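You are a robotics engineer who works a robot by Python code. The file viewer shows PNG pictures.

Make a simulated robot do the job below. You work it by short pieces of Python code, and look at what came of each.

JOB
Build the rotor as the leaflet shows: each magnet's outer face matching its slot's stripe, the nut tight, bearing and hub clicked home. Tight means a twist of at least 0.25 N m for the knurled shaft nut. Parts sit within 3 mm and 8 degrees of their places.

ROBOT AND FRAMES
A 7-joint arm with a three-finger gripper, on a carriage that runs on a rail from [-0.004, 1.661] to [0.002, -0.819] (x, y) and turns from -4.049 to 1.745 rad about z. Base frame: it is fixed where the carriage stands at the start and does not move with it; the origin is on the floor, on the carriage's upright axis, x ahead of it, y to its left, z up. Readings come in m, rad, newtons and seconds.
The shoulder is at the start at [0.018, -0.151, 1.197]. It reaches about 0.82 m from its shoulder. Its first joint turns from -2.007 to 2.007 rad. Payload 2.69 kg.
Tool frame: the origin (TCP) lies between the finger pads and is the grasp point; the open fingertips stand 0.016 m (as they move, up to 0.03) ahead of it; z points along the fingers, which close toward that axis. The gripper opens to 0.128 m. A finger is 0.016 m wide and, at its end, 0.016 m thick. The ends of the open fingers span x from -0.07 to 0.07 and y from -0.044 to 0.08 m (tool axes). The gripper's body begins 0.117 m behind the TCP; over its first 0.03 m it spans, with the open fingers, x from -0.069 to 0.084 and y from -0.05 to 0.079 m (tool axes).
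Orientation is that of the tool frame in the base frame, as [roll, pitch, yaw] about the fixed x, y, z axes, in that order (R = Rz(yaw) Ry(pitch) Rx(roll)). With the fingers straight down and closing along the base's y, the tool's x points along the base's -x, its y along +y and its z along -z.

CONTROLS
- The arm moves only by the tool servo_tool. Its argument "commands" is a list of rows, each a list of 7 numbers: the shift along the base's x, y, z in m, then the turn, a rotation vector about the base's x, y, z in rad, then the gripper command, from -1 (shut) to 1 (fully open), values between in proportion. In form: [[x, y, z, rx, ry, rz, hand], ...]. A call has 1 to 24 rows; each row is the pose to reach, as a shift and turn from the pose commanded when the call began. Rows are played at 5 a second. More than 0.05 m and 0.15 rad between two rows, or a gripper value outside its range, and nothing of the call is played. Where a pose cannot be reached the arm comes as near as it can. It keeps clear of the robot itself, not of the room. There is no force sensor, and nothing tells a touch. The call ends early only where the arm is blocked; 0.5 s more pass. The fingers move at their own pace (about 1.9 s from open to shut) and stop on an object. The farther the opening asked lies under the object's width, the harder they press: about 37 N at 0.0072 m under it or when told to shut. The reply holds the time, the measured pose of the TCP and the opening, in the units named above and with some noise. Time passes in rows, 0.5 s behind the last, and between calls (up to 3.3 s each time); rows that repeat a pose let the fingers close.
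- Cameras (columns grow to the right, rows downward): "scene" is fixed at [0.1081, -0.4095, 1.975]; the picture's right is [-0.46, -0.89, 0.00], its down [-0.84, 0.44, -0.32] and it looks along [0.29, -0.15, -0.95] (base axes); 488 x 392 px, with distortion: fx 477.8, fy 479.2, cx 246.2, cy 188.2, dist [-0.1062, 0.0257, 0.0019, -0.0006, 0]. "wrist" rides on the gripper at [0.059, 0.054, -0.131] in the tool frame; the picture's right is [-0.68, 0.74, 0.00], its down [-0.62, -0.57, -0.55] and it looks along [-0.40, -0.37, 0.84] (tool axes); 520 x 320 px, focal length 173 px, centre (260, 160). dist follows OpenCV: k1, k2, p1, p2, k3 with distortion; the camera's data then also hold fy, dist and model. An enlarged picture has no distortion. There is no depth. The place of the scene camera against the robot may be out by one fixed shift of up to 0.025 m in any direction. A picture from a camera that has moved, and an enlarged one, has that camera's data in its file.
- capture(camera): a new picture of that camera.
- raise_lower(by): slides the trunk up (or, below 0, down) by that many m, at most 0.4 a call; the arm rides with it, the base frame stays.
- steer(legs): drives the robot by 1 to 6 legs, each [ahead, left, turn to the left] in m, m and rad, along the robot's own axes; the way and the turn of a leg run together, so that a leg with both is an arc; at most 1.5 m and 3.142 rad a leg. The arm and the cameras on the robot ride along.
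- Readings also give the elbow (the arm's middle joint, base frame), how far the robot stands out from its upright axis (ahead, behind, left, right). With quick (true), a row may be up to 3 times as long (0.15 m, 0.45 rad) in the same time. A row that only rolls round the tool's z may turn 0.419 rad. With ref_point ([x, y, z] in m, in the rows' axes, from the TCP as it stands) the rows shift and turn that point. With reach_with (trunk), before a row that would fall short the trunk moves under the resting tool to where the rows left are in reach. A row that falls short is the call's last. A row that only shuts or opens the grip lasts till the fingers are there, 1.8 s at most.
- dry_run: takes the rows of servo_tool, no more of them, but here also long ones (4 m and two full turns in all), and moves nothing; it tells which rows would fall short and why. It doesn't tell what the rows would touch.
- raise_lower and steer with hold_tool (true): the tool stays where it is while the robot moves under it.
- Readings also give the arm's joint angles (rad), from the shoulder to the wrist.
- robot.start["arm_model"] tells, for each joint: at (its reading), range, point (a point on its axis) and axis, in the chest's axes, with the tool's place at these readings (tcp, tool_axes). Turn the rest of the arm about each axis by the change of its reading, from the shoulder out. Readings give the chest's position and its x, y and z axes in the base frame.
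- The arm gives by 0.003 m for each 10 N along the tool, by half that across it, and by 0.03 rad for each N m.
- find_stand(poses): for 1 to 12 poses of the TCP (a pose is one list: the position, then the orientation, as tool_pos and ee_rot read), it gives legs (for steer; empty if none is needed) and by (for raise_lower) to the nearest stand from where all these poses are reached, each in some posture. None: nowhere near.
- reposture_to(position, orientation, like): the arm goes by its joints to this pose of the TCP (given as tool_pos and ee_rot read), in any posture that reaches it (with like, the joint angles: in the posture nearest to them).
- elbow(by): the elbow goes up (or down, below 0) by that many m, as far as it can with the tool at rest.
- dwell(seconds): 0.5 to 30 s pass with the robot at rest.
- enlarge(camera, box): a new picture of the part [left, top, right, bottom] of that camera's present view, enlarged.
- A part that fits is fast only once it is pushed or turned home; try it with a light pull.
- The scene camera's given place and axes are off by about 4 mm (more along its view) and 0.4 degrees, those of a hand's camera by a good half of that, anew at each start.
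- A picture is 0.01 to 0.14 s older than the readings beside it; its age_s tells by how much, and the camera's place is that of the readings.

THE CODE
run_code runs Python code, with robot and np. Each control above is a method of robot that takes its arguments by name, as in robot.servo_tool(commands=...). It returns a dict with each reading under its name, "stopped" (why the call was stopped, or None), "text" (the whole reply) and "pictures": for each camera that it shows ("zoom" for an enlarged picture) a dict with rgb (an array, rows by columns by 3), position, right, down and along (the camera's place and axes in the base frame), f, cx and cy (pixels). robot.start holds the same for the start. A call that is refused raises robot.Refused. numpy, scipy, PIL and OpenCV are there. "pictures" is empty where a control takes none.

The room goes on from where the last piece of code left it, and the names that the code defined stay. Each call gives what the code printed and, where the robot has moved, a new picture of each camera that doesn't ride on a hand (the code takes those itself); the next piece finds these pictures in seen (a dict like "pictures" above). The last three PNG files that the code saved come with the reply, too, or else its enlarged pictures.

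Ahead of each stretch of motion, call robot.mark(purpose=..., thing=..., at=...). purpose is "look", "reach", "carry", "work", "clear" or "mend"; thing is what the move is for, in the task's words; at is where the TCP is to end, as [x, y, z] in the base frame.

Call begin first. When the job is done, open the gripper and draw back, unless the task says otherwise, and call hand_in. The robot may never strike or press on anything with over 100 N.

Request:
begin()

```text
The code runs in /workdir/runs/start0.
time: 0.0
tool_pos: [-0.0529, -0.4473, 1.3336]
ee_rot: [-3.14, 0.002, 3.14]
opening: 0.1277
joint angles: [1.843, -0.031, 0.248, 0.906, -1.089, 2.632, -2.901]
elbow: [-0.005, -0.255, 1.4881]
trunk travel left (down, up): [-0.834, 0.156]
robot x, y, heading: [0.0027, -0.0007, 0.002]
stands out: [0.219, 0.219, 1.872, 1.029]
chest position: [0.0006, 0.0, 1.2173]
chest axes: [[1.0, 0.0, 0.0], [0.0, 1.0, 0.0], [0.0, 0.0, 1.0]]
at 0 s; pictures: scene
```

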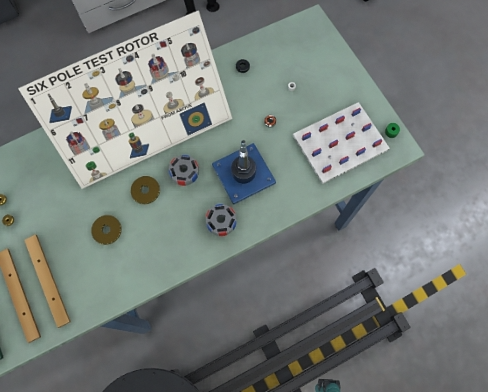

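```python
import json
from PIL import Image
print({k:(v if k!='pictures' else None) for k,v in robot.start.items()})
p=robot.start['pictures']['scene']
print({k:v for k,v in p.items() if k!='rgb'})
def zoom(cam,box,name):
    r=robot.enlarge(camera=cam,box=box)
    z=r['pictures']['zoom']
    Image.fromarray(z['rgb']).save(name)
    print(z['rgb'].shape,{k:v for k,v in z.items() if k!='rgb'})
    return z
z1=zoom('scene',[10,0,250,200],'z1.png')
z2=zoom('scene',[150,120,290,250],'z2.png')
z3=zoom('scene',[280,80,420,200],'z3.png')
```

```text
{'stopped': None, 'text': 'time: 0.0\ntool_pos: [-0.0529, -0.4473, 1.3336]\nee_rot: [-3.14, 0.002, 3.14]\nopening: 0.1277\njoint angles: [1.843, -0.031, 0.248, 0.906, -1.089, 2.632, -2.901]\nelbow: [-0.005, -0.255, 1.4881]\ntrunk travel left (down, up): [-0.834, 0.156]\nrobot x, y, heading: [0.0027, -0.0007, 0.002]\nstands out: [0.219, 0.219, 1.872, 1.029]\nchest position: [0.0006, 0.0, 1.2173]\nchest axes: [[1.0, 0.0, 0.0], [0.0, 1.0, 0.0], [0.0, 0.0, 1.0]]', 'time': 0.0, 'tool_pos': [-0.0529, -0.4473, 1.3336], 'ee_rot': [-3.14, 0.002, 3.14], 'opening': 0.1277, 'joint angles': [1.843, -0.031, 0.248, 0.906, -1.089, 2.632, -2.901], 'elbow': [-0.005, -0.255, 1.4881], 'trunk travel left (down, up)': [-0.834, 0.156], 'robot x, y, heading': [0.0027, -0.0007, 0.002], 'stands out': [0.219, 0.219, 1.872, 1.029], 'chest position': [0.0006, 0.0, 1.2173], 'chest axes': [[1.0, 0.0, 0.0], [0.0, 1.0, 0.0], [0.0, 0.0, 1.0]], 'pictures': None, 'arm_model': {'at': [1.84359, -0.03159, 0.24749, 0.906, -1.08874, 2.63143, -2.90039], 'range': [[-1.95477, 1.95477], [-2.35619, 2.35619], [-0.31416, 2.70526], [0.03491, 2.56563], [-2.86234, 2.86234], [-2.86234, 2.86234], [-3.00197, 3.00197]], 'point': [[0.06, 0.0, -0.1], [0.0177, -0.1512, -0.02], [0.0177, -0.1512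, 0.0], [-0.0072, -0.2526, 0.2699], [-0.0201, -0.305, 0.3322], [-0.0547, -0.4457, 0.3964], [-0.0546, -0.4458, 0.3264]], 'axis': [[0.0, 0.0, -1.0], [0.0, 0.0, -1.0], [0.9711, -0.2388, 0.0], [0.9711, -0.2388, 0.0], [-0.2183, -0.8877, 0.4053], [0.2064, -0.8419, -0.4987], [0.0011, -0.0015, -1.0]], 'slides': [False, False, False, False, False, False, False], 'tcp': [-0.0544, -0.4461, 0.1164], 'tool_axes': [[-1.0, 0.0012, -0.0011], [0.0012, 1.0, -0.0015], [0.0011, -0.0015, -1.0]]}}
{'position': array([ 0.1081, -0.4095,  1.975 ]), 'right': array([-0.4622, -0.8868,  0.    ]), 'down': array([-0.8387,  0.4371, -0.3248]), 'along': array([ 0.288 , -0.1501, -0.9458]), 'f': 477.8, 'cx': 246.2, 'cy': 188.2, 'fy': 479.2, 'dist': array([-0.1062,  0.0257,  0.0019, -0.0006,  0.    ]), 'model': 'radial', 'age_s': 0.032}
(392, 488, 3) {'position': array([ 0.1081, -0.4095,  1.975 ]), 'right': array([-0.4622, -0.8868,  0.    ]), 'down': array([-0.8387,  0.4371, -0.3248]), 'along': array([ 0.288 , -0.1501, -0.9458]), 'f': 898.9, 'cx': 472.1, 'cy': 369.3, 'age_s': 0.032}
(392, 488, 3) {'position': array([ 0.1081, -0.4095,  1.975 ]), 'right': array([-0.4622, -0.8868,  0.    ]), 'down': array([-0.8387,  0.4371, -0.3248]), 'along': array([ 0.288 , -0.1501, -0.9458]), 'f': 1435.3, 'cx': 323.4, 'cy': 205.6, 'age_s': 0.032}
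(392, 488, 3) {'position': array([ 0.1081, -0.4095,  1.975 ]), 'right': array([-0.4622, -0.8868,  0.    ]), 'down': array([-0.8387,  0.4371, -0.3248]), 'along': array([ 0.288 , -0.1501, -0.9458]), 'f': 1532.5, 'cx': -95.0, 'cy': 353.8, 'age_s': 0.032}
at 0 s; pictures: z1.png, z2.png, z3.png
```

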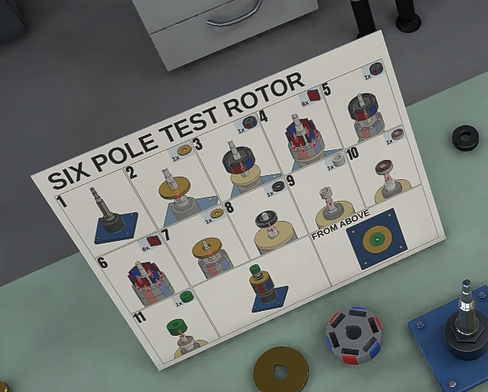

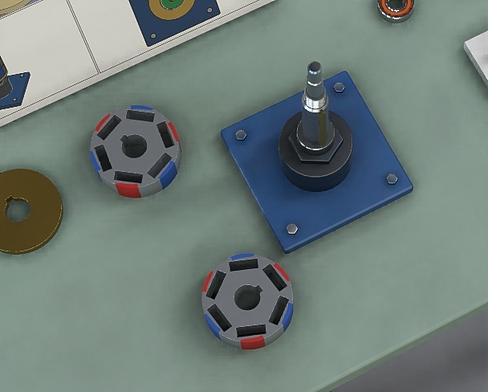

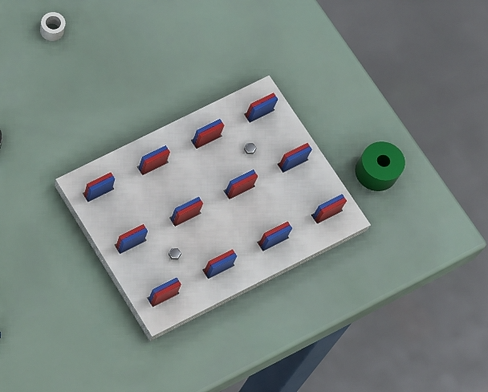

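```python
import cv2
def ez(cam,box):
    return robot.enlarge(camera=cam,box=box)['pictures']['zoom']
def mosaic(zs,name,cols=2,sc=1):
    ims=[z['rgb'] if isinstance(z,dict) else z for z in zs]
    h,w=ims[0].shape[:2]
    rows=(len(ims)+cols-1)//cols
    M=np.zeros((rows*h,cols*w,3),np.uint8)
    for i,im in enumerate(ims):
        M[(i//cols)*h:(i//cols)*h+im.shape[0],(i%cols)*w:(i%cols)*w+im.shape[1]]=im
    if sc!=1: M=cv2.resize(M,None,fx=sc,fy=sc,interpolation=cv2.INTER_CUBIC)
    Image.fromarray(M).save(name)
def cbox(u,v,w=80): 
    h=w*392/488
    return [u-w/2,v-h/2,u+w/2,v+h/2]
L1=[ez('scene',cbox(u,v,80)) for u,v in [(72,98),(135,72),(180,58),(88,135)]]
L2=[ez('scene',cbox(u,v,80)) for u,v in [(150,108),(192,92),(110,162),(190,122)]]
mosaic(L1,'a.png',2,1.5);mosaic(L2,'b.png',2,1.5)
```

```text
at 0 s; pictures: a.png, b.png
```

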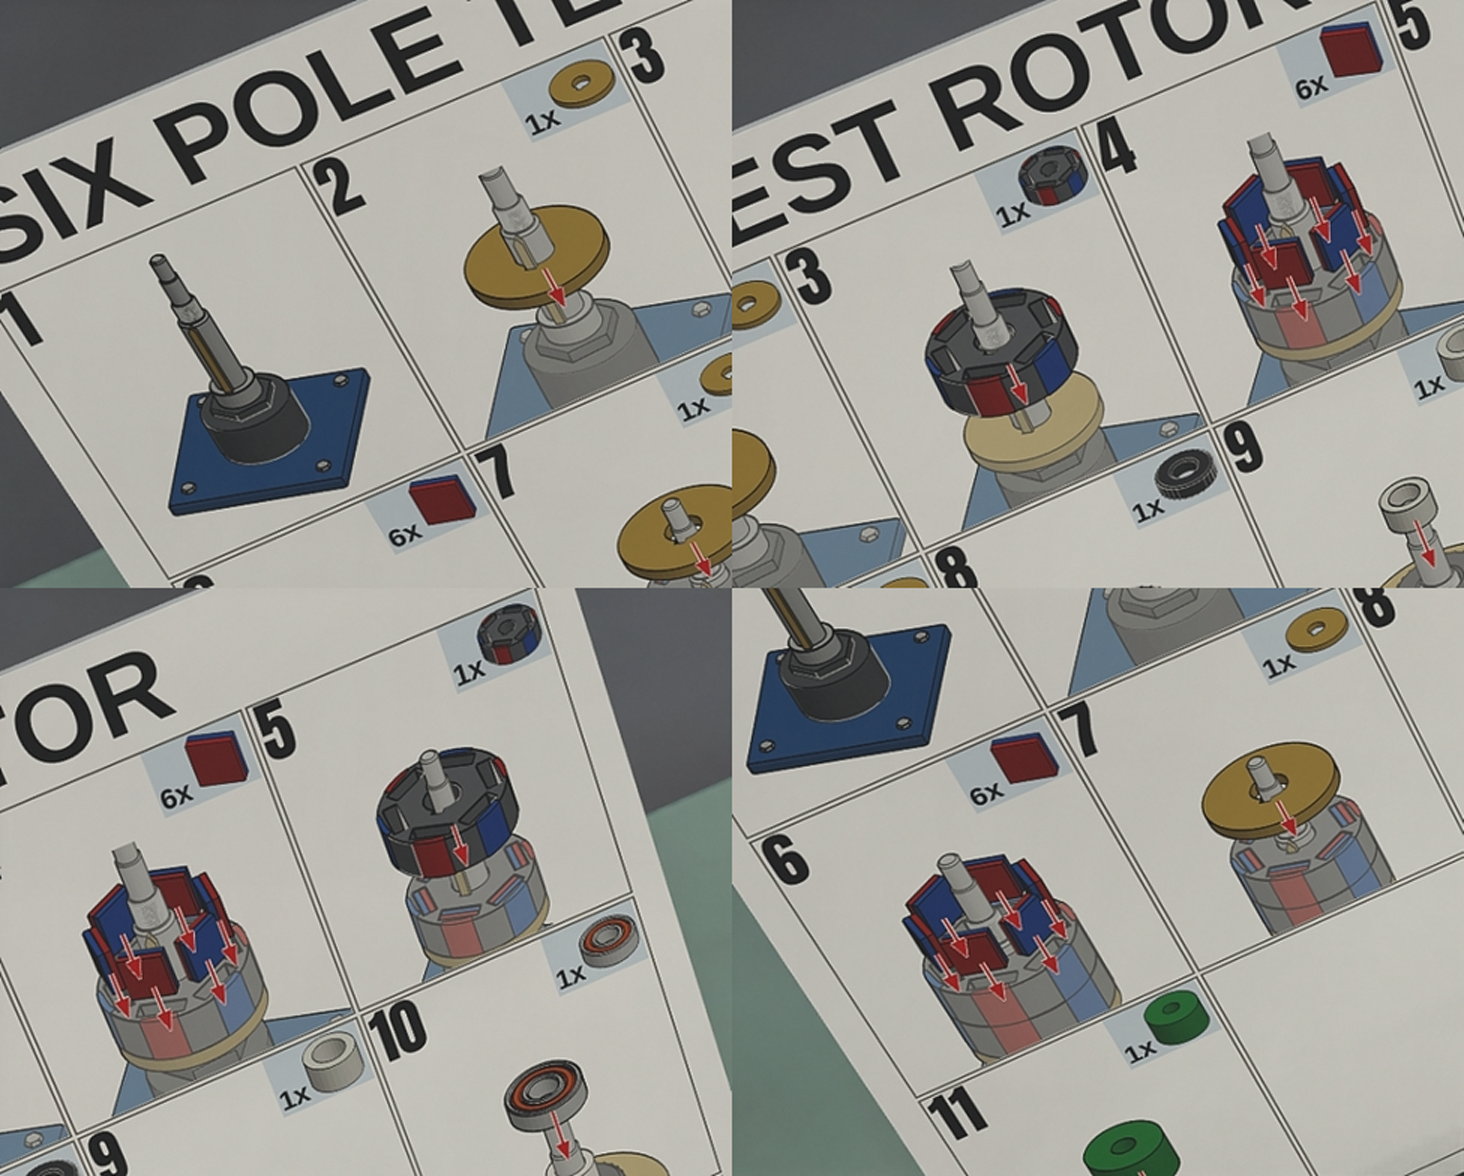

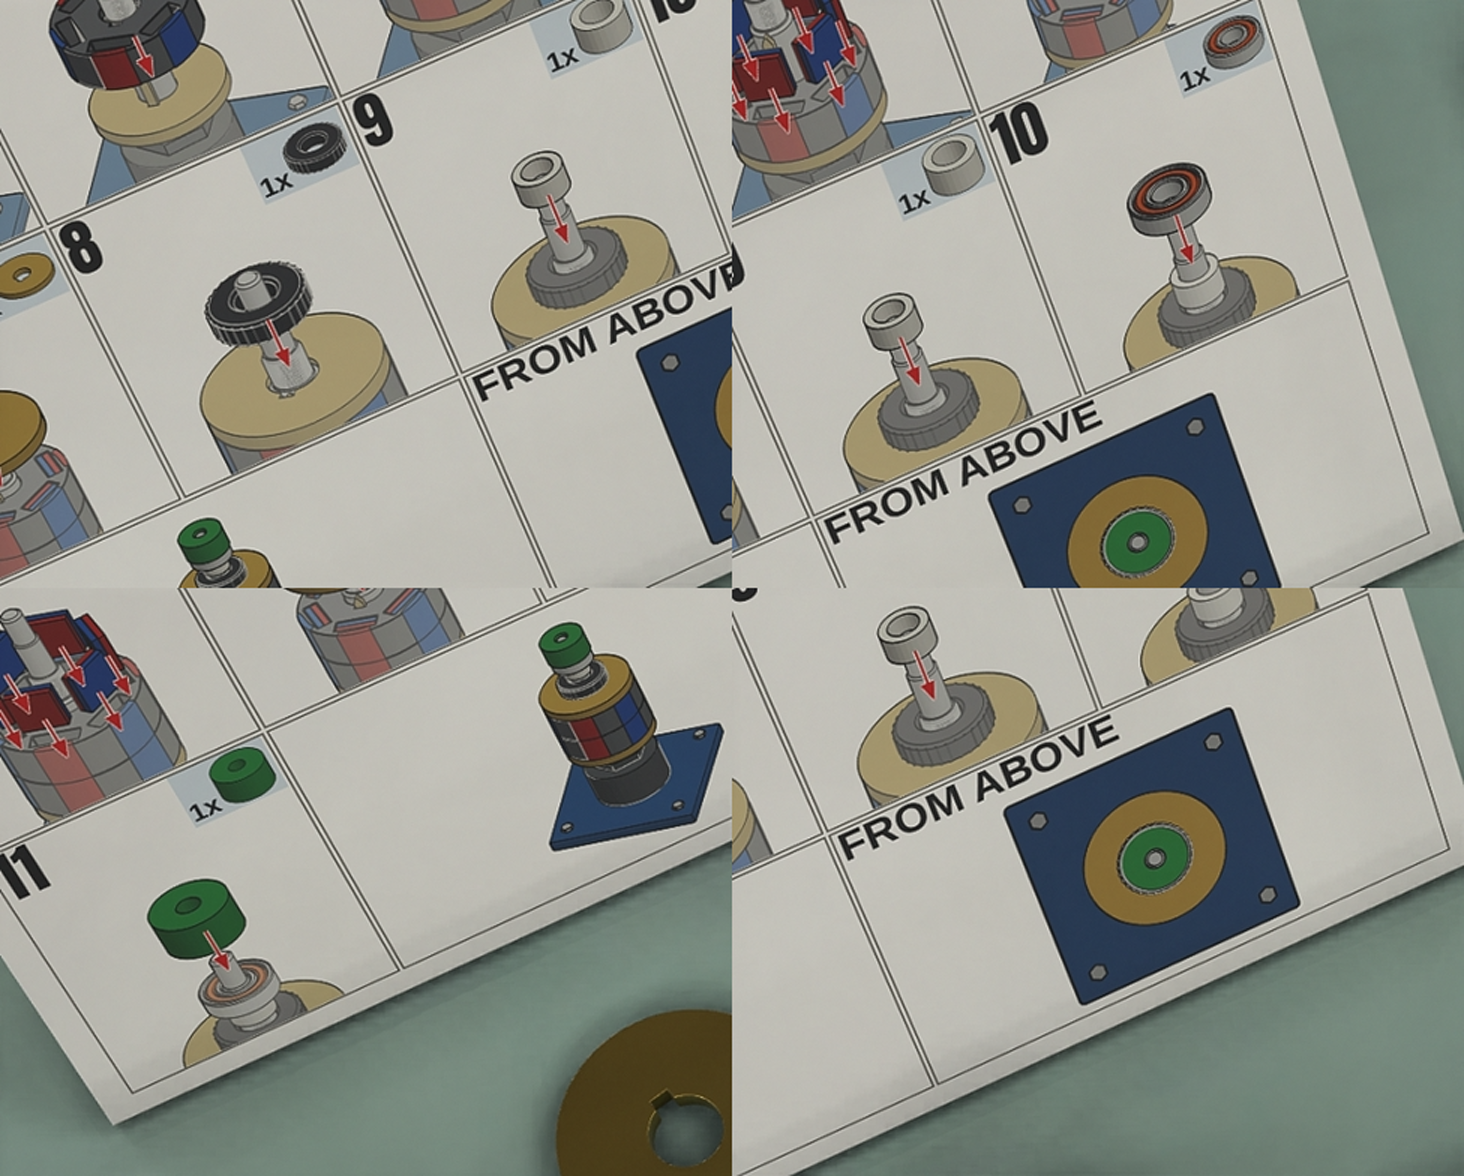

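```python
P1=[ez('scene',cbox(u,v,80)) for u,v in [(244,168),(184,170),(221,220),(145,190)]]
P2=[ez('scene',cbox(u,v,80)) for u,v in [(106,229),(262,76),(275,108),(385,130)]]
mosaic(P1,'a.png',2,1.5);mosaic(P2,'b.png',2,1.5)
w=robot.capture(camera='wrist')
print(w['text'])
wp=w['pictures']['wrist'];print({k:v for k,v in wp.items() if k!='rgb'})
mosaic([wp],'c.png',1,2)
```

```text
taken
{'position': array([-0.1132, -0.3922,  1.4649]), 'right': array([0.6783, 0.7348, 0.0008]), 'down': array([ 0.6135, -0.5668,  0.5498]), 'along': array([ 0.4044, -0.3725, -0.8353]), 'f': 173.4, 'cx': 260.0, 'cy': 160.0, 'age_s': 0.04}
at 0 s; pictures: a.png, b.png, c.png
```

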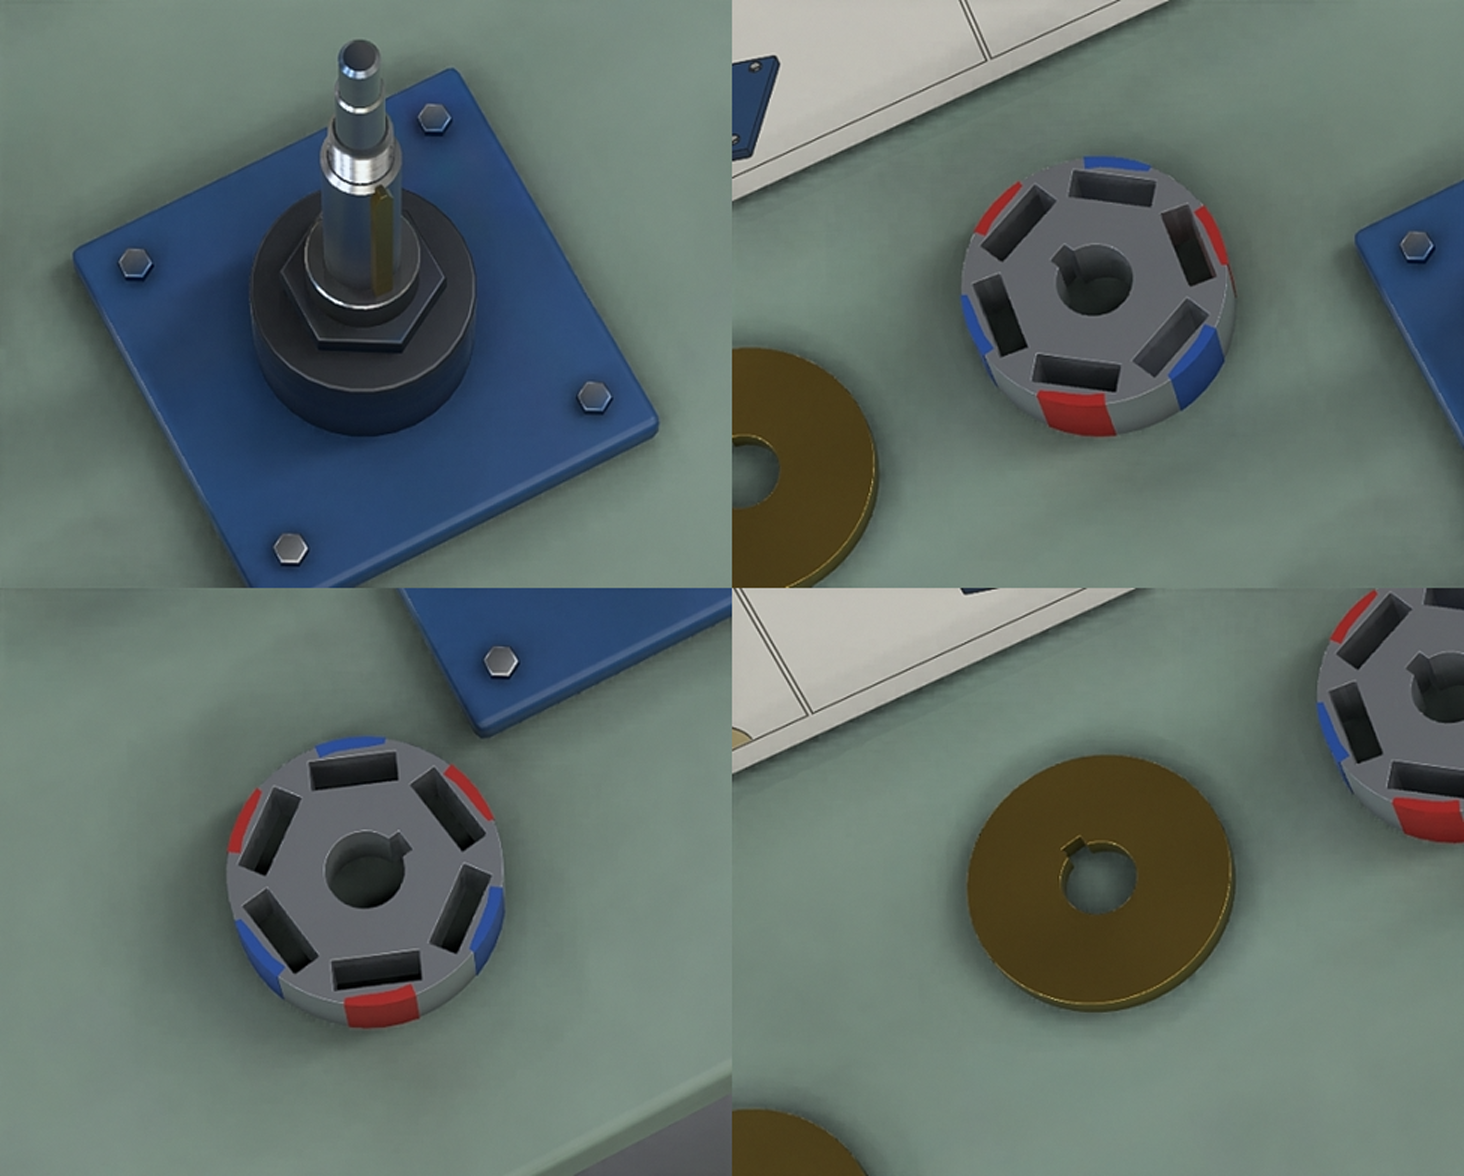

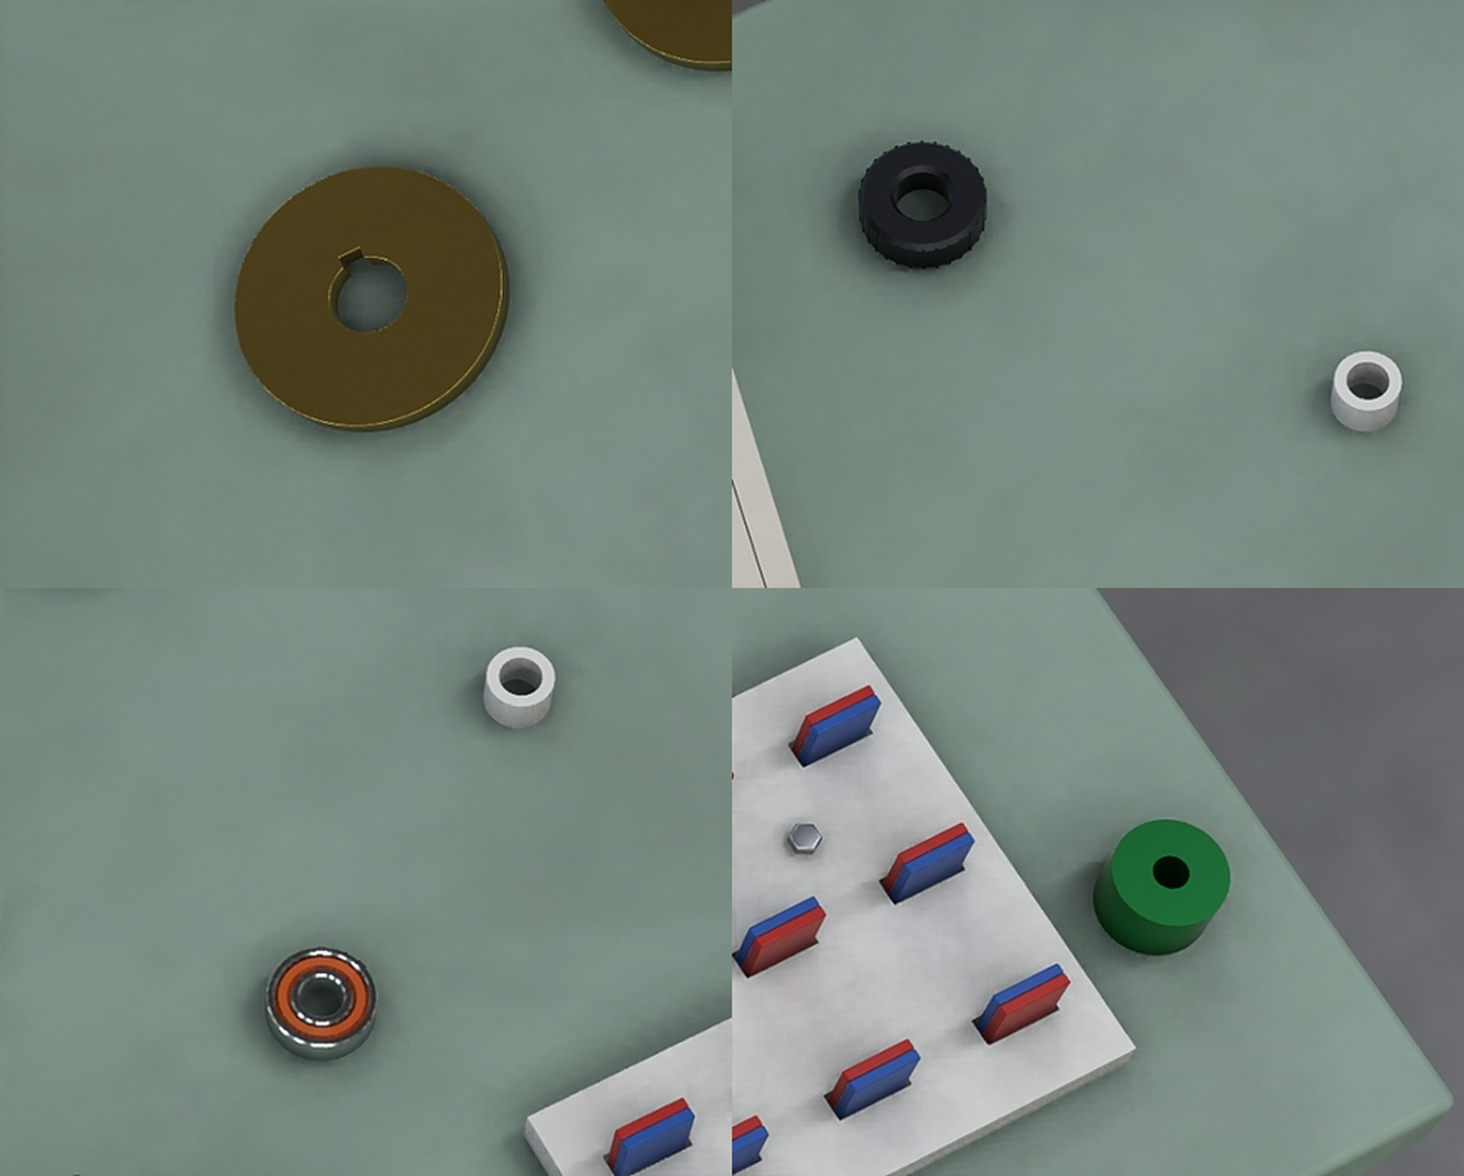

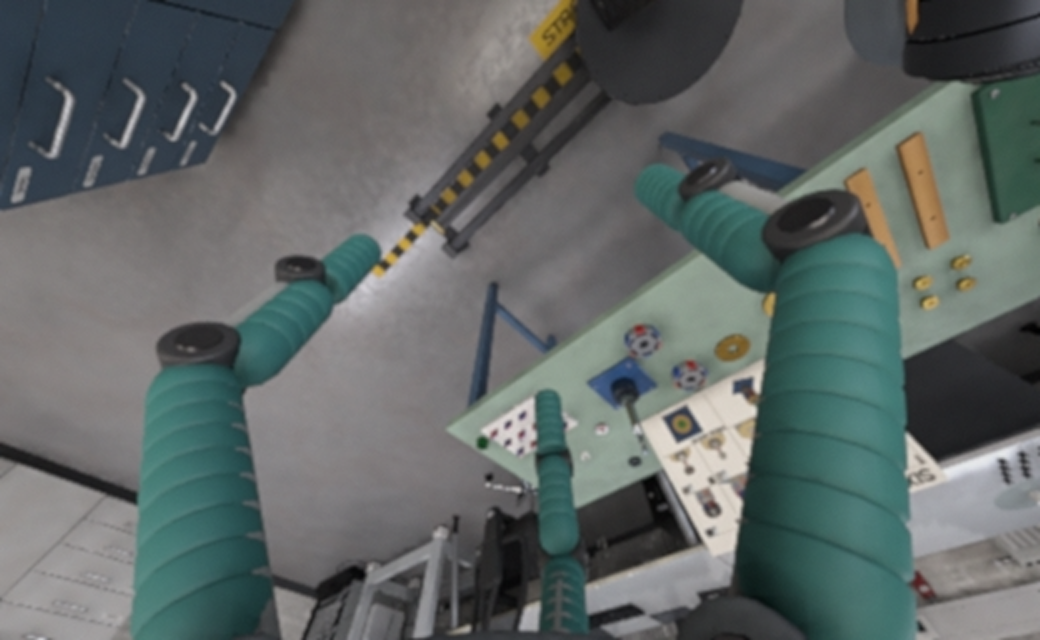

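```python
import time
for i in range(6):
    w=robot.capture(camera='wrist'); wp=w['pictures']['wrist']
    print(wp['position'],wp['right'],wp['along'],wp['age_s'], [k for k in w.keys()])
def wbox(u,v,w=86.67):
    h=w*320/520
    return [u-w/2,v-h/2,u+w/2,v+h/2]
W0=[ez('wrist',wbox(u,v)) for u,v in [(315,195),(345,178),(262,212),(300,222)]]
for z in W0: print(z['rgb'].shape,{k:v for k,v in z.items() if k!='rgb'})
mosaic(W0,'a.png',2,1.5)
```

```text
[-0.1132 -0.3922  1.4649] [0.6783 0.7348 0.0008] [ 0.4044 -0.3725 -0.8353] 0.04 ['stopped', 'text', 'taken', 'pictures']
[-0.1132 -0.3922  1.4649] [0.6783 0.7348 0.0008] [ 0.4044 -0.3725 -0.8353] 0.04 ['stopped', 'text', 'taken', 'pictures']
[-0.1132 -0.3922  1.4649] [0.6783 0.7348 0.0008] [ 0.4044 -0.3725 -0.8353] 0.04 ['stopped', 'text', 'taken', 'pictures']
[-0.1132 -0.3922  1.4649] [0.6783 0.7348 0.0008] [ 0.4044 -0.3725 -0.8353] 0.04 ['stopped', 'text', 'taken', 'pictures']
[-0.1132 -0.3922  1.4649] [0.6783 0.7348 0.0008] [ 0.4044 -0.3725 -0.8353] 0.04 ['stopped', 'text', 'taken', 'pictures']
[-0.1132 -0.3922  1.4649] [0.6783 0.7348 0.0008] [ 0.4044 -0.3725 -0.8353] 0.04 ['stopped', 'text', 'taken', 'pictures']
(320, 520, 3) {'position': array([-0.1132, -0.3922,  1.4649]), 'right': array([0.6783, 0.7348, 0.0008]), 'down': array([ 0.6135, -0.5668,  0.5498]), 'along': array([ 0.4044, -0.3725, -0.8353]), 'f': 1039.3, 'cx': -69.6, 'cy': -49.7, 'age_s': 0.04}
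(320, 520, 3) {'position': array([-0.1132, -0.3922,  1.4649]), 'right': array([0.6783, 0.7348, 0.0008]), 'down': array([ 0.6135, -0.5668,  0.5498]), 'along': array([ 0.4044, -0.3725, -0.8353]), 'f': 1039.3, 'cx': -249.4, 'cy': 52.1, 'age_s': 0.04}
(320, 520, 3) {'position': array([-0.1132, -0.3922,  1.4649]), 'right': array([0.6783, 0.7348, 0.0008]), 'down': array([ 0.6135, -0.5668,  0.5498]), 'along': array([ 0.4044, -0.3725, -0.8353]), 'f': 1039.3, 'cx': 248.0, 'cy': -151.6, 'age_s': 0.04}
(320, 520, 3) {'position': array([-0.1132, -0.3922,  1.4649]), 'right': array([0.6783, 0.7348, 0.0008]), 'down': array([ 0.6135, -0.5668,  0.5498]), 'along': array([ 0.4044, -0.3725, -0.8353]), 'f': 1039.3, 'cx': 20.3, 'cy': -211.5, 'age_s': 0.04}
at 0 s; pictures: a.png
```

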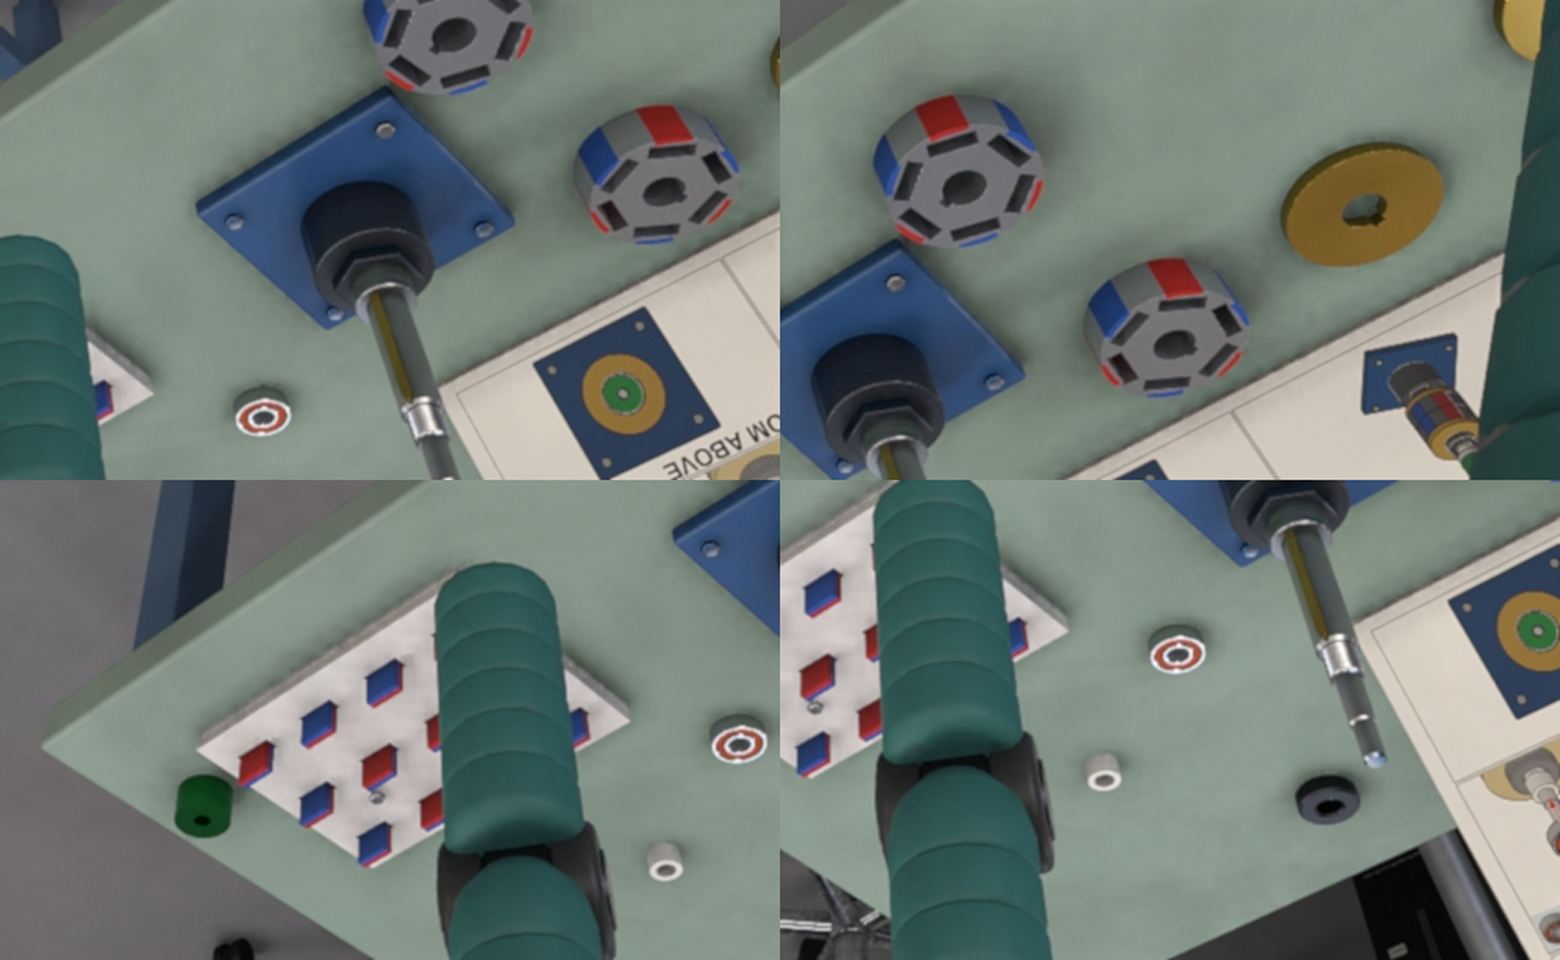

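```python
from scipy.spatial.transform import Rotation as Rot
from scipy.optimize import least_squares
np.set_printoptions(precision=4,suppress=True,linewidth=160)
def camR(z):
    M=np.array([z['right'],z['down'],z['along']]).T
    U,_,Vt=np.linalg.svd(M); return U@Vt
def ray(z,u,v):
    d=camR(z)@np.array([(u-z['cx'])/z['f'],(v-z['cy'])/z['f'],1.]); return np.array(z['position']),d/np.linalg.norm(d)
def mray(zs,U,V,sc=1.5,cols=2):
    h,w=zs[0]['rgb'].shape[:2]
    u,v=U/sc,V/sc; i=int(v//h)*cols+int(u//w)
    return ray(zs[i],u%w,v%h)
def tri(rays):
    A=np.zeros((3,3));b=np.zeros(3)
    for o,d in rays:
        M=np.eye(3)-np.outer(d,d);A+=M;b+=M@o
    X=np.linalg.solve(A,b)
    return X,[ (np.eye(3)-np.outer(d,d))@(X-o) for o,d in rays]
def onz(r,z): o,d=r; return o+d*(z-o[2])/d[2]
pairs={'b1':(mray(P1,290,548),mray(W0,386,130)),'b2':(mray(P1,135,263),mray(W0,484,230)),'b3':(mray(P1,434,118),mray(W0,335,315)),'b4':(mray(P1,594,397),mray(W0,235,222)),
'tip':(mray(P1,359,55),mray(W0,1376,761)),'coreA':(mray(P1,1094,279),mray(W0,1174,345)),'coreB':(mray(P1,365,869),mray(W0,964,187)),
'disc1':(mray(P1,1098,877),mray(W0,1364,210)),'nut':(mray(P2,921,193),mray(W0,1329,806)),'spacer':(mray(P2,1367,380),mray(W0,1104,779)),'bear':(mray(P2,321,996),mray(W0,1177,655)),'hub':(mray(P2,1171,872),mray(W0,202,820)),
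'tb':(mray(P2,805,838),mray(W0,377,798)),'tc':(mray(P2,1135,1048),mray(W0,197,748))}
for k,r in pairs.items():
    X,e=tri(r);print(k,X,2*e[0])
```

```text
b1 [ 0.4408 -0.5587  0.8605] [-0.0021 -0.0086  0.0005]
b2 [ 0.5329 -0.5581  0.8631] [-0.0019 -0.0086  0.0004]
b3 [ 0.5322 -0.6512  0.8647] [-0.0032 -0.0097  0.0009]
b4 [ 0.4401 -0.6518  0.8619] [-0.0034 -0.0093  0.001 ]
tip [ 0.4859 -0.6052  1.0436] [-0.0032 -0.0102  0.0008]
coreA [ 0.5616 -0.4742  0.8728] [-0.001  -0.0077  0.    ]
coreB [ 0.4042 -0.4997  0.8683] [-0.0015 -0.0081  0.0002]
disc1 [ 0.5632 -0.3651  0.8544] [-0.     -0.006  -0.0003]
nut [ 0.7664 -0.7471  0.8599] [-0.0034 -0.0098  0.0009]
spacer [ 0.6472 -0.8355  0.8596] [-0.0048 -0.0101  0.0015]
bear [ 0.5825 -0.7337  0.8586] [-0.0041 -0.0104  0.0012]
hub [ 0.4094 -1.0045  0.8686] [-0.0081 -0.0095  0.0029]
tb [ 0.4703 -0.9182  0.8633] [-0.0066 -0.0098  0.0022]
tc [ 0.37   -0.9695  0.8583] [-0.0077 -0.0092  0.0027]
at 0 s; pictures: none, as the robot has not moved
```

```python
F0=[ez('wrist',wbox(u,v)) for u,v in [(168,135),(345,100),(274,215),(278,262)]]
mosaic(F0,'a.png',2,1.5)
T0=[ez('scene',cbox(u,v,80)) for u,v in [(322,150),(362,128)]]
mosaic(T0,'b.png',2,1.5)
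print(robot.find_stand(poses=[[0.563,-0.365,0.88,np.pi,0,np.pi],[0.53,-0.22,0.88,np.pi,0,np.pi],[0.486,-0.605,1.1,np.pi,0,np.pi],[0.766,-0.747,0.88,np.pi,0,np.pi],[0.41,-1.0,0.88,np.pi,0,np.pi]]))
print(onz(mray(P2,368,294),0.854))
```

```text
{'stopped': None, 'text': 'legs: None\nby: None', 'legs': None, 'by': None, 'pictures': {}}
[ 0.5139 -0.2362  0.854 ]
at 0 s; pictures: scene, a.png, b.png
```

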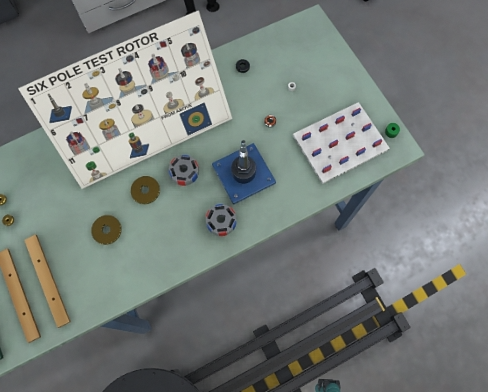

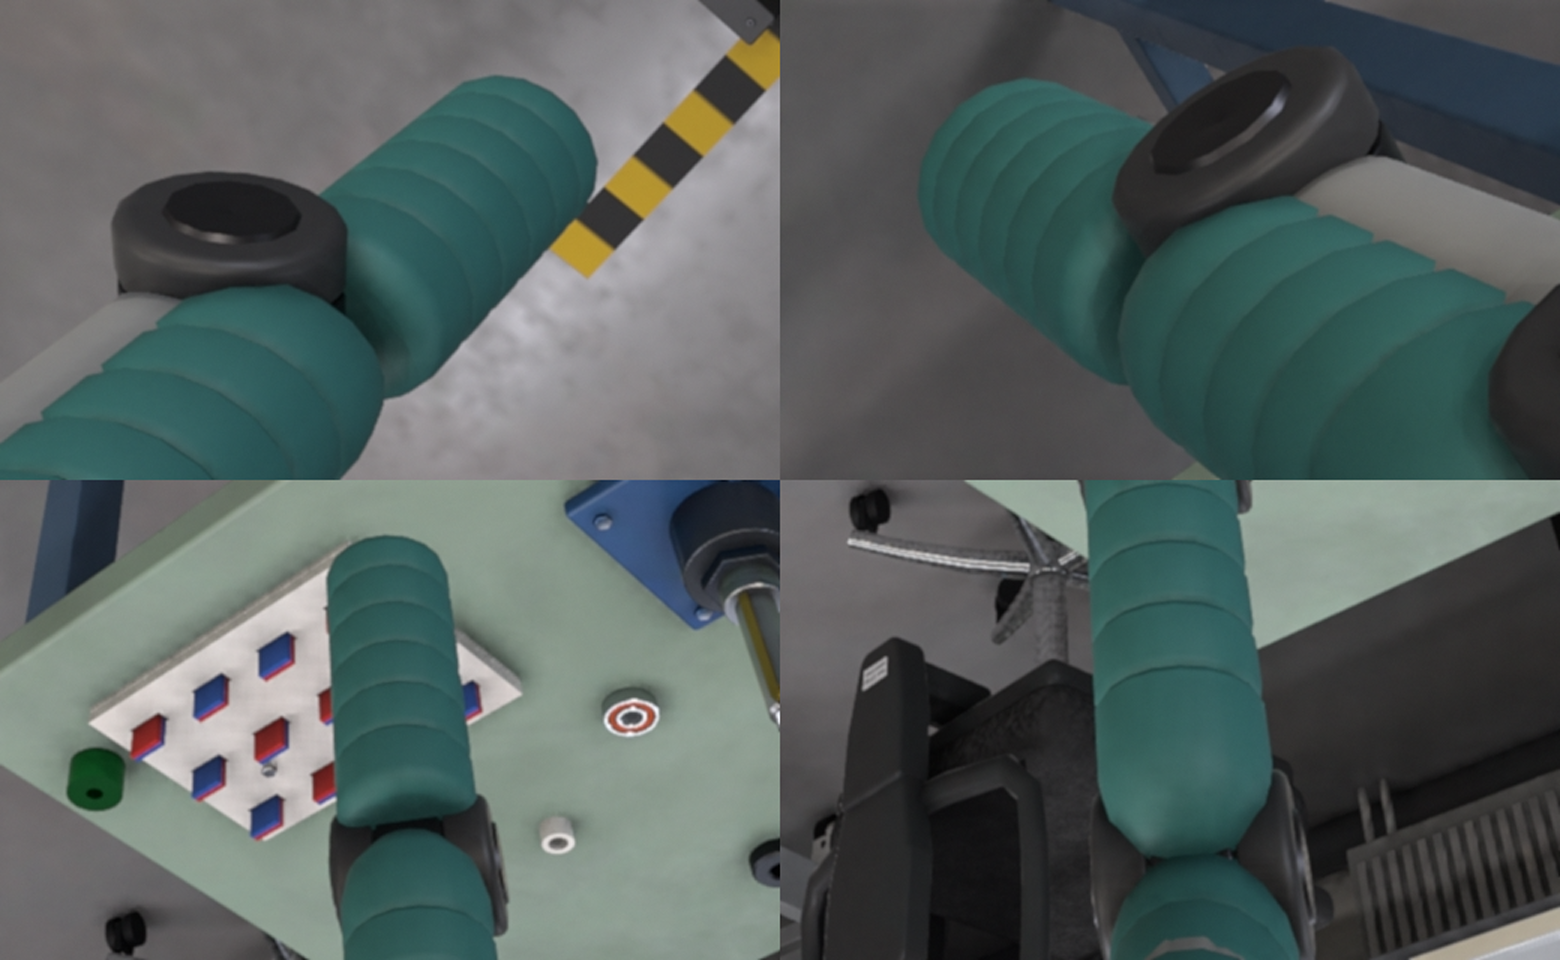

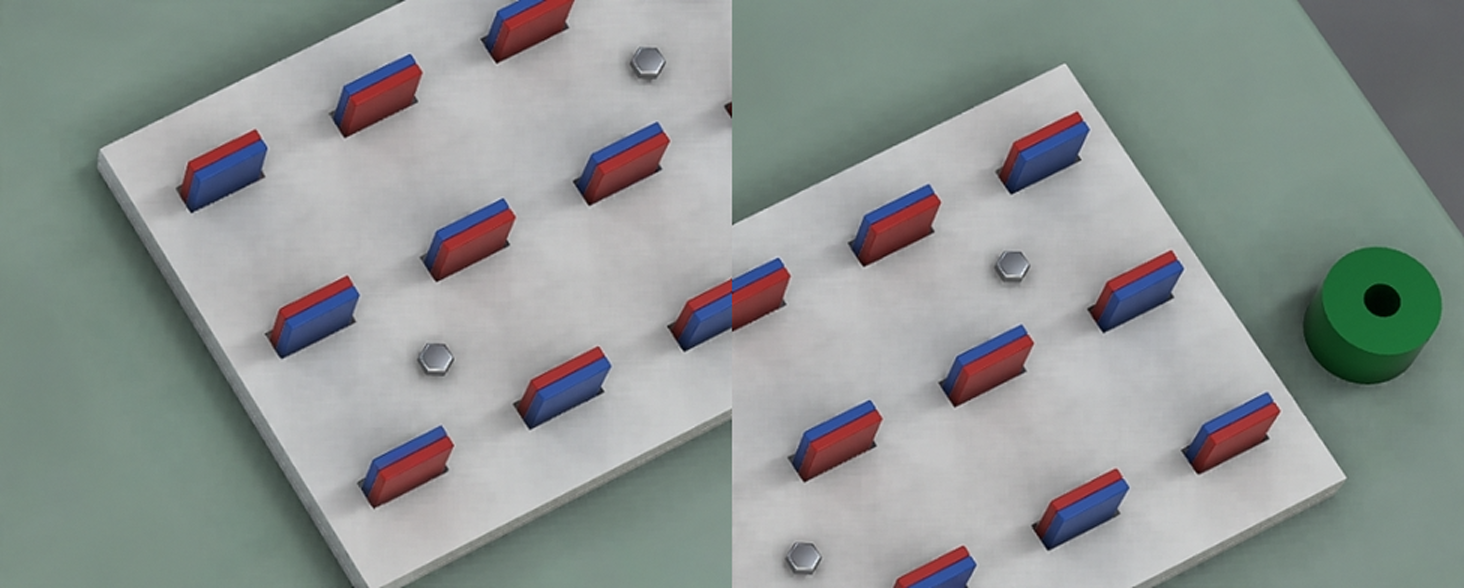

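```python
AM=robot.start['arm_model']
q0=np.array(AM['at']);AP=np.array(AM['point']);AA=np.array(AM['axis']);AA/=np.linalg.norm(AA,axis=1)[:,None]
QR=np.array(AM['range'])
def orth(M):
    U,_,Vt=np.linalg.svd(M);return U@Vt
TR0=orth(np.array(AM['tool_axes']).T);TP0=np.array(AM['tcp'])
def fk(q,allp=False):
    R=np.eye(3);t=np.zeros(3);pts=[]
    for i in range(7):
        pts.append(R@AP[i]+t)
        Ri=Rot.from_rotvec(AA[i]*(q[i]-q0[i])).as_matrix()
        t=t+R@(AP[i]-Ri@AP[i]);R=R@Ri
    if allp: return R@TP0+t,R@TR0,np.array(pts)
    return R@TP0+t,R@TR0
print(fk(np.zeros(7),True))
print(fk(np.array([0,0,0,0.035,0,0,0]),True))
print(np.linalg.norm(np.diff(AP,axis=0),axis=1))
def Rdown(yaw): # yaw= direction of the tool's +y (single finger) in base, degrees
    a=np.radians(yaw); y=np.array([np.cos(a),np.sin(a),0]);z=np.array([0,0,-1.]);return np.array([np.cross(y,z),y,z]).T
def rpy(R): return Rot.from_matrix(R).as_euler('xyz')
def pose(p,R): return list(map(float,p))+list(map(float,rpy(R)))
for name,ps in {'disc1+jig':[[0.563,-0.365,0.88],[0.486,-0.605,1.1],[0.486,-0.605,0.93]],
 'disc2+jig':[[0.514,-0.236,0.88],[0.486,-0.605,1.1]],
 'tray+jig':[[0.39,-0.95,0.89],[0.5,-0.95,0.89],[0.486,-0.605,1.1]],
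 'nut':[[0.766,-0.747,0.88]],'nut2':[[0.75,-0.747,0.88]],'nut3':[[0.72,-0.747,0.88]],'sp':[[0.647,-0.835,0.88]]}.items():
    print(name,robot.find_stand(poses=[pose(p,Rdown(90)) for p in ps])['text'])
```

```text
(array([0.2171, 0.0001, 0.8003]), array([[ 1.    , -0.0001,  0.0001],
       [ 0.0001,  1.    , -0.    ],
       [-0.0001,  0.    ,  1.    ]]), array([[ 0.06  ,  0.    , -0.1   ],
       [ 0.217 ,  0.    , -0.02  ],
       [ 0.217 ,  0.    ,  0.    ],
       [ 0.2521,  0.    ,  0.2873],
       [ 0.217 ,  0.    ,  0.3618],
       [ 0.2171,  0.0001,  0.5203],
       [ 0.2171,  0.0001,  0.5903]]))
(array([0.2351, 0.0001, 0.8012]), array([[ 0.9994, -0.0001,  0.0351],
       [ 0.0001,  1.    , -0.    ],
       [-0.0351,  0.    ,  0.9994]]), array([[ 0.06  ,  0.    , -0.1   ],
       [ 0.217 ,  0.    , -0.02  ],
       [ 0.217 ,  0.    ,  0.    ],
       [ 0.2521,  0.    ,  0.2873],
       [ 0.2197,  0.    ,  0.363 ],
       [ 0.2252,  0.0001,  0.5214],
       [ 0.2277,  0.0001,  0.5914]]))
[0.1762 0.02   0.2894 0.0824 0.1585 0.07  ]
disc1+jig legs: [[0.0009, -0.3728, 0.0], [0.0, 0.0, 1.047]]
by: 0.0
disc2+jig legs: [[0.0007, -0.2978, 0.0], [0.0, 0.0, 1.047]]
by: 0.1
tray+jig legs: [[0.0015, -0.6728, 0.0], [0.0, 0.0, 1.047]]
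by: 0.0
nut legs: None
by: None
nut2 legs: None
by: None
nut3 legs: None
by: None
sp legs: [[0.0017, -0.7478, 0.0], [0.0, 0.0, 1.047]]
by: 0.0
at 0 s; pictures: scene
```

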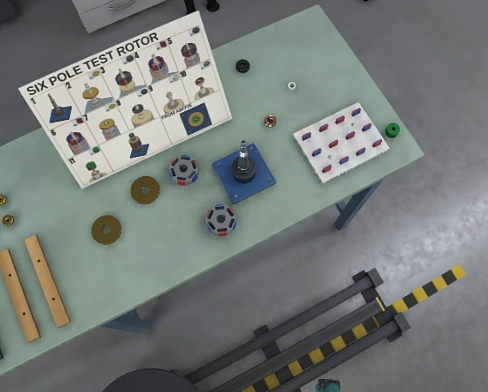

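```python
Pc=np.array([-0.0538,-0.4461,1.3337]);Rc=Rdown(90)
def row(P,R,g,P0,R0): return list(map(float,np.array(P)-P0))+list(map(float,Rot.from_matrix(R@R0.T).as_rotvec()))+[float(g)]
for tg,yaw in [([0.563,0.1,0.88],90),([0.563,0.1,0.88],180),([0.563,0.1,0.88],-90),([0.73,0,0.88],180),([0.7,0,0.88],180),([0.766,0,0.88],180)]:
    rows=[row([0.3,-0.35,1.25],Rdown(90+(((yaw-90)%360))/2),1,Pc,Rc),row([tg[0],tg[1],1.1],Rdown(yaw),1,Pc,Rc),row(tg,Rdown(yaw),1,Pc,Rc)]
    r=robot.dry_run(commands=rows);print(tg,yaw,r['text'])
print(r.keys())
```

```text
[0.563, 0.1, 0.88] 90 every row is in reach
[0.563, 0.1, 0.88] 180 every row is in reach
[0.563, 0.1, 0.88] -90 every row is in reach
[0.73, 0, 0.88] 180 would fall short: row 2 (row 2: the arm is stretched; short by 0.02 m and 0.035 rad; another posture of the arm reaches the last pose; with reach_with the robot looks for a place from which the rows are in reach)
[0.7, 0, 0.88] 180 every row is in reach
[0.766, 0, 0.88] 180 would fall short: row 2, 3 (row 2: the arm is stretched; short by 0.073 m and 0.087 rad; no clear posture reaches the last pose from here; it does with the tool turned by [0.0, -0.262, 0.0] rad about the base axes; with reach_with the robot looks for a place from which the rows are in reach)
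dict_keys(['stopped', 'text', 'would fall short', 'pictures'])
at 0 s; pictures: scene
```

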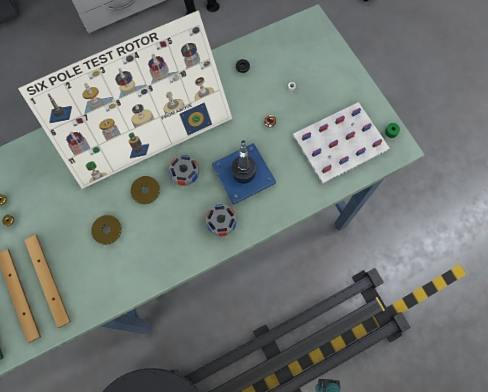

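```python
def ik(P,R,chest,q1,qi,head=0):
    Rh=Rot.from_euler('z',head).as_matrix()
    p=Rh.T@(np.array(P)-chest);Rr=Rh.T@R
    def f(x):
        a,b=fk(np.r_[q1,x]);return np.r_[a-p,0.3*Rot.from_matrix(b@Rr.T).as_rotvec()]
    s=least_squares(f,qi[1:]);return np.r_[q1,s.x],np.linalg.norm(s.fun)
ch=np.array([0,-0.6,1.2173])
for sg in (1,-1):
  for name,P in {'jigH':[0.486,-0.605,1.1],'jigL':[0.486,-0.605,0.93],'d1':[0.563,-0.365,0.88],'d2':[0.514,-0.236,0.88],'cB':[0.404,-0.5,0.88],'tray':[0.45,-0.87,0.9]}.items():
    for q1 in (-0.5,0,0.5):
        q,e=ik(P,Rdown(180),ch,q1,np.array([0,0,0.6,1.4,-1.2*sg,1.5*sg,0]))
        print(sg,name,q,round(e,4),'yaw at q7=0:',round((180+np.degrees(q[6]))%360))
print(fk(q0+np.array([0,0,0,0,0,0,0.1]))[1])
```

```text
1 jigH [-0.5     0.7718  0.2009  2.0133 -0.293   1.0854 -2.1355] 0.0 yaw at q7=0: 58
1 jigH [ 0.      0.0187  0.1075  2.1426 -0.2796  1.0423 -1.8691] 0.0 yaw at q7=0: 73
1 jigH [ 0.5    -0.739   0.1931  2.0245 -0.2917  1.0814 -1.6235] 0.0 yaw at q7=0: 87
1 jigL [-0.5     0.7716  0.6503  2.2152 -3.0612 -0.3193  1.3796] 0.0 yaw at q7=0: 259
1 jigL [ 0.      0.0187  0.6079  2.3538 -0.052   0.2077 -1.6416] 0.0 yaw at q7=0: 86
1 jigL [ 0.5    -0.739   0.6466  2.2266 -0.078   0.3102 -1.4099] 0.0 yaw at q7=0: 99
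1 d1 [-0.5     0.0879  0.977   1.6729 -0.1454  0.5697 -1.304 ] 0.0 yaw at q7=0: 105
1 d1 [ 0.     -0.5966  1.0207  1.5525 -2.9721 -0.6596  2.337 ] 0.0 yaw at q7=0: 314
1 d1 [ 0.5    -1.2041  1.2054  1.0846 -0.2651  0.9944 -1.1317] 0.0 yaw at q7=0: 115
1 d2 [-0.5    -0.2398  1.0452  1.4869 -0.1827  0.7075 -1.0136] 0.0 yaw at q7=0: 122
1 d2 [ 0.     -0.8864  1.1695  1.172  -2.8949 -0.9331  2.704 ] 0.0 yaw at q7=0: 335
1 d2 [ 0.5    -1.4467  1.5567  0.2709 -0.4456  1.5246 -1.0696] 0.0141 yaw at q7=0: 119
1 cB [-0.5     0.3809  0.789   2.5905  0.0691 -0.2751 -1.3824] 0.0 yaw at q7=0: 101
1 cB [ 0.     -0.4908  0.7874  2.5723  0.0632 -0.2522 -1.0165] 0.0 yaw at q7=0: 122
1 cB [ 0.5    -1.2042  0.8     2.3197 -0.0058  0.0252 -0.8733] 0.0 yaw at q7=0: 130
1 tray [-0.5     1.4399  0.991   1.5066 -2.9477 -0.7484  0.8249] 0.0 yaw at q7=0: 227
1 tray [ 0.      0.8588  0.8388  1.9208 -3.0296 -0.4422  0.824 ] 0.0 yaw at q7=0: 227
1 tray [ 0.5     0.1576  0.779   2.1116 -0.0729  0.2901 -2.3013] 0.0 yaw at q7=0: 48
-1 jigH [-0.5     0.7718  0.2009  2.0133 -0.293   1.0854 -2.1355] 0.0 yaw at q7=0: 58
-1 jigH [ 0.      0.0187  0.1075  2.1426 -0.2796  1.0423 -1.8691] 0.0 yaw at q7=0: 73
-1 jigH [ 0.5    -0.7392  0.193   2.0248  3.4333 -1.0813  2.1017] 0.0 yaw at q7=0: 300
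-1 jigL [-0.5    -5.5116  0.6503  2.2152  3.222  -0.3193  1.3796] 0.0 yaw at q7=0: 259
-1 jigL [ 0.      0.0187  0.6079  2.3538 -0.052   0.2077 -1.6416] 0.0 yaw at q7=0: 86
-1 jigL [ 0.5    -0.7391  2.5125 -1.5813  4.7123 -3.1417  3.3807] 0.0942 yaw at q7=0: 14
-1 d1 [-0.5     0.0879  0.977   1.6729 -0.1454  0.5697 -1.304 ] 0.0 yaw at q7=0: 105
-1 d1 [ 0.     -0.5965  1.0208  1.552  -0.1696  0.6598 -1.1439] 0.0 yaw at q7=0: 114
-1 d1 [ 0.5    -1.2041  1.931  -0.5428  5.516  -4.0988  4.6494] 0.0 yaw at q7=0: 86
-1 d2 [-0.5    -0.2398  1.0452  1.4869 -0.1827  0.7075 -1.0136] 0.0 yaw at q7=0: 122
-1 d2 [ 0.     -0.8862  1.1697  1.1714 -0.2469  0.9334 -0.9314] 0.0 yaw at q7=0: 127
-1 d2 [ 0.5    -1.4467  1.5567  0.2709  5.8376 -4.7586  5.2136] 0.0141 yaw at q7=0: 119
-1 cB [-0.5     0.3809  0.789   2.5905  0.0691 -0.2751 -1.3824] 0.0 yaw at q7=0: 101
-1 cB [ 0.     -0.4908  0.7874  2.5723  0.0632 -0.2522 -1.0165] 0.0 yaw at q7=0: 122
-1 cB [ 0.5    -1.2045  0.8     2.32    3.1482 -6.3082  8.5644] 0.0 yaw at q7=0: 311
-1 tray [-0.5    -4.8431  0.9911  1.5061  6.0892  0.7486 -2.7048] 0.0 yaw at q7=0: 25
-1 tray [ 0.      4.0004  3.8203  1.4393  1.5708 -3.1417 -4.0002] 0.1049 yaw at q7=0: 311
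-1 tray [ 0.5     0.1575  2.4447 -1.4566  4.7123 -3.1416  2.4841] 0.0593 yaw at q7=0: 322
[[-0.9949  0.101   0.0011]
 [ 0.101   0.9949 -0.0015]
 [-0.0012 -0.0014 -1.    ]]
at 0 s; pictures: none, as the robot has not moved
```

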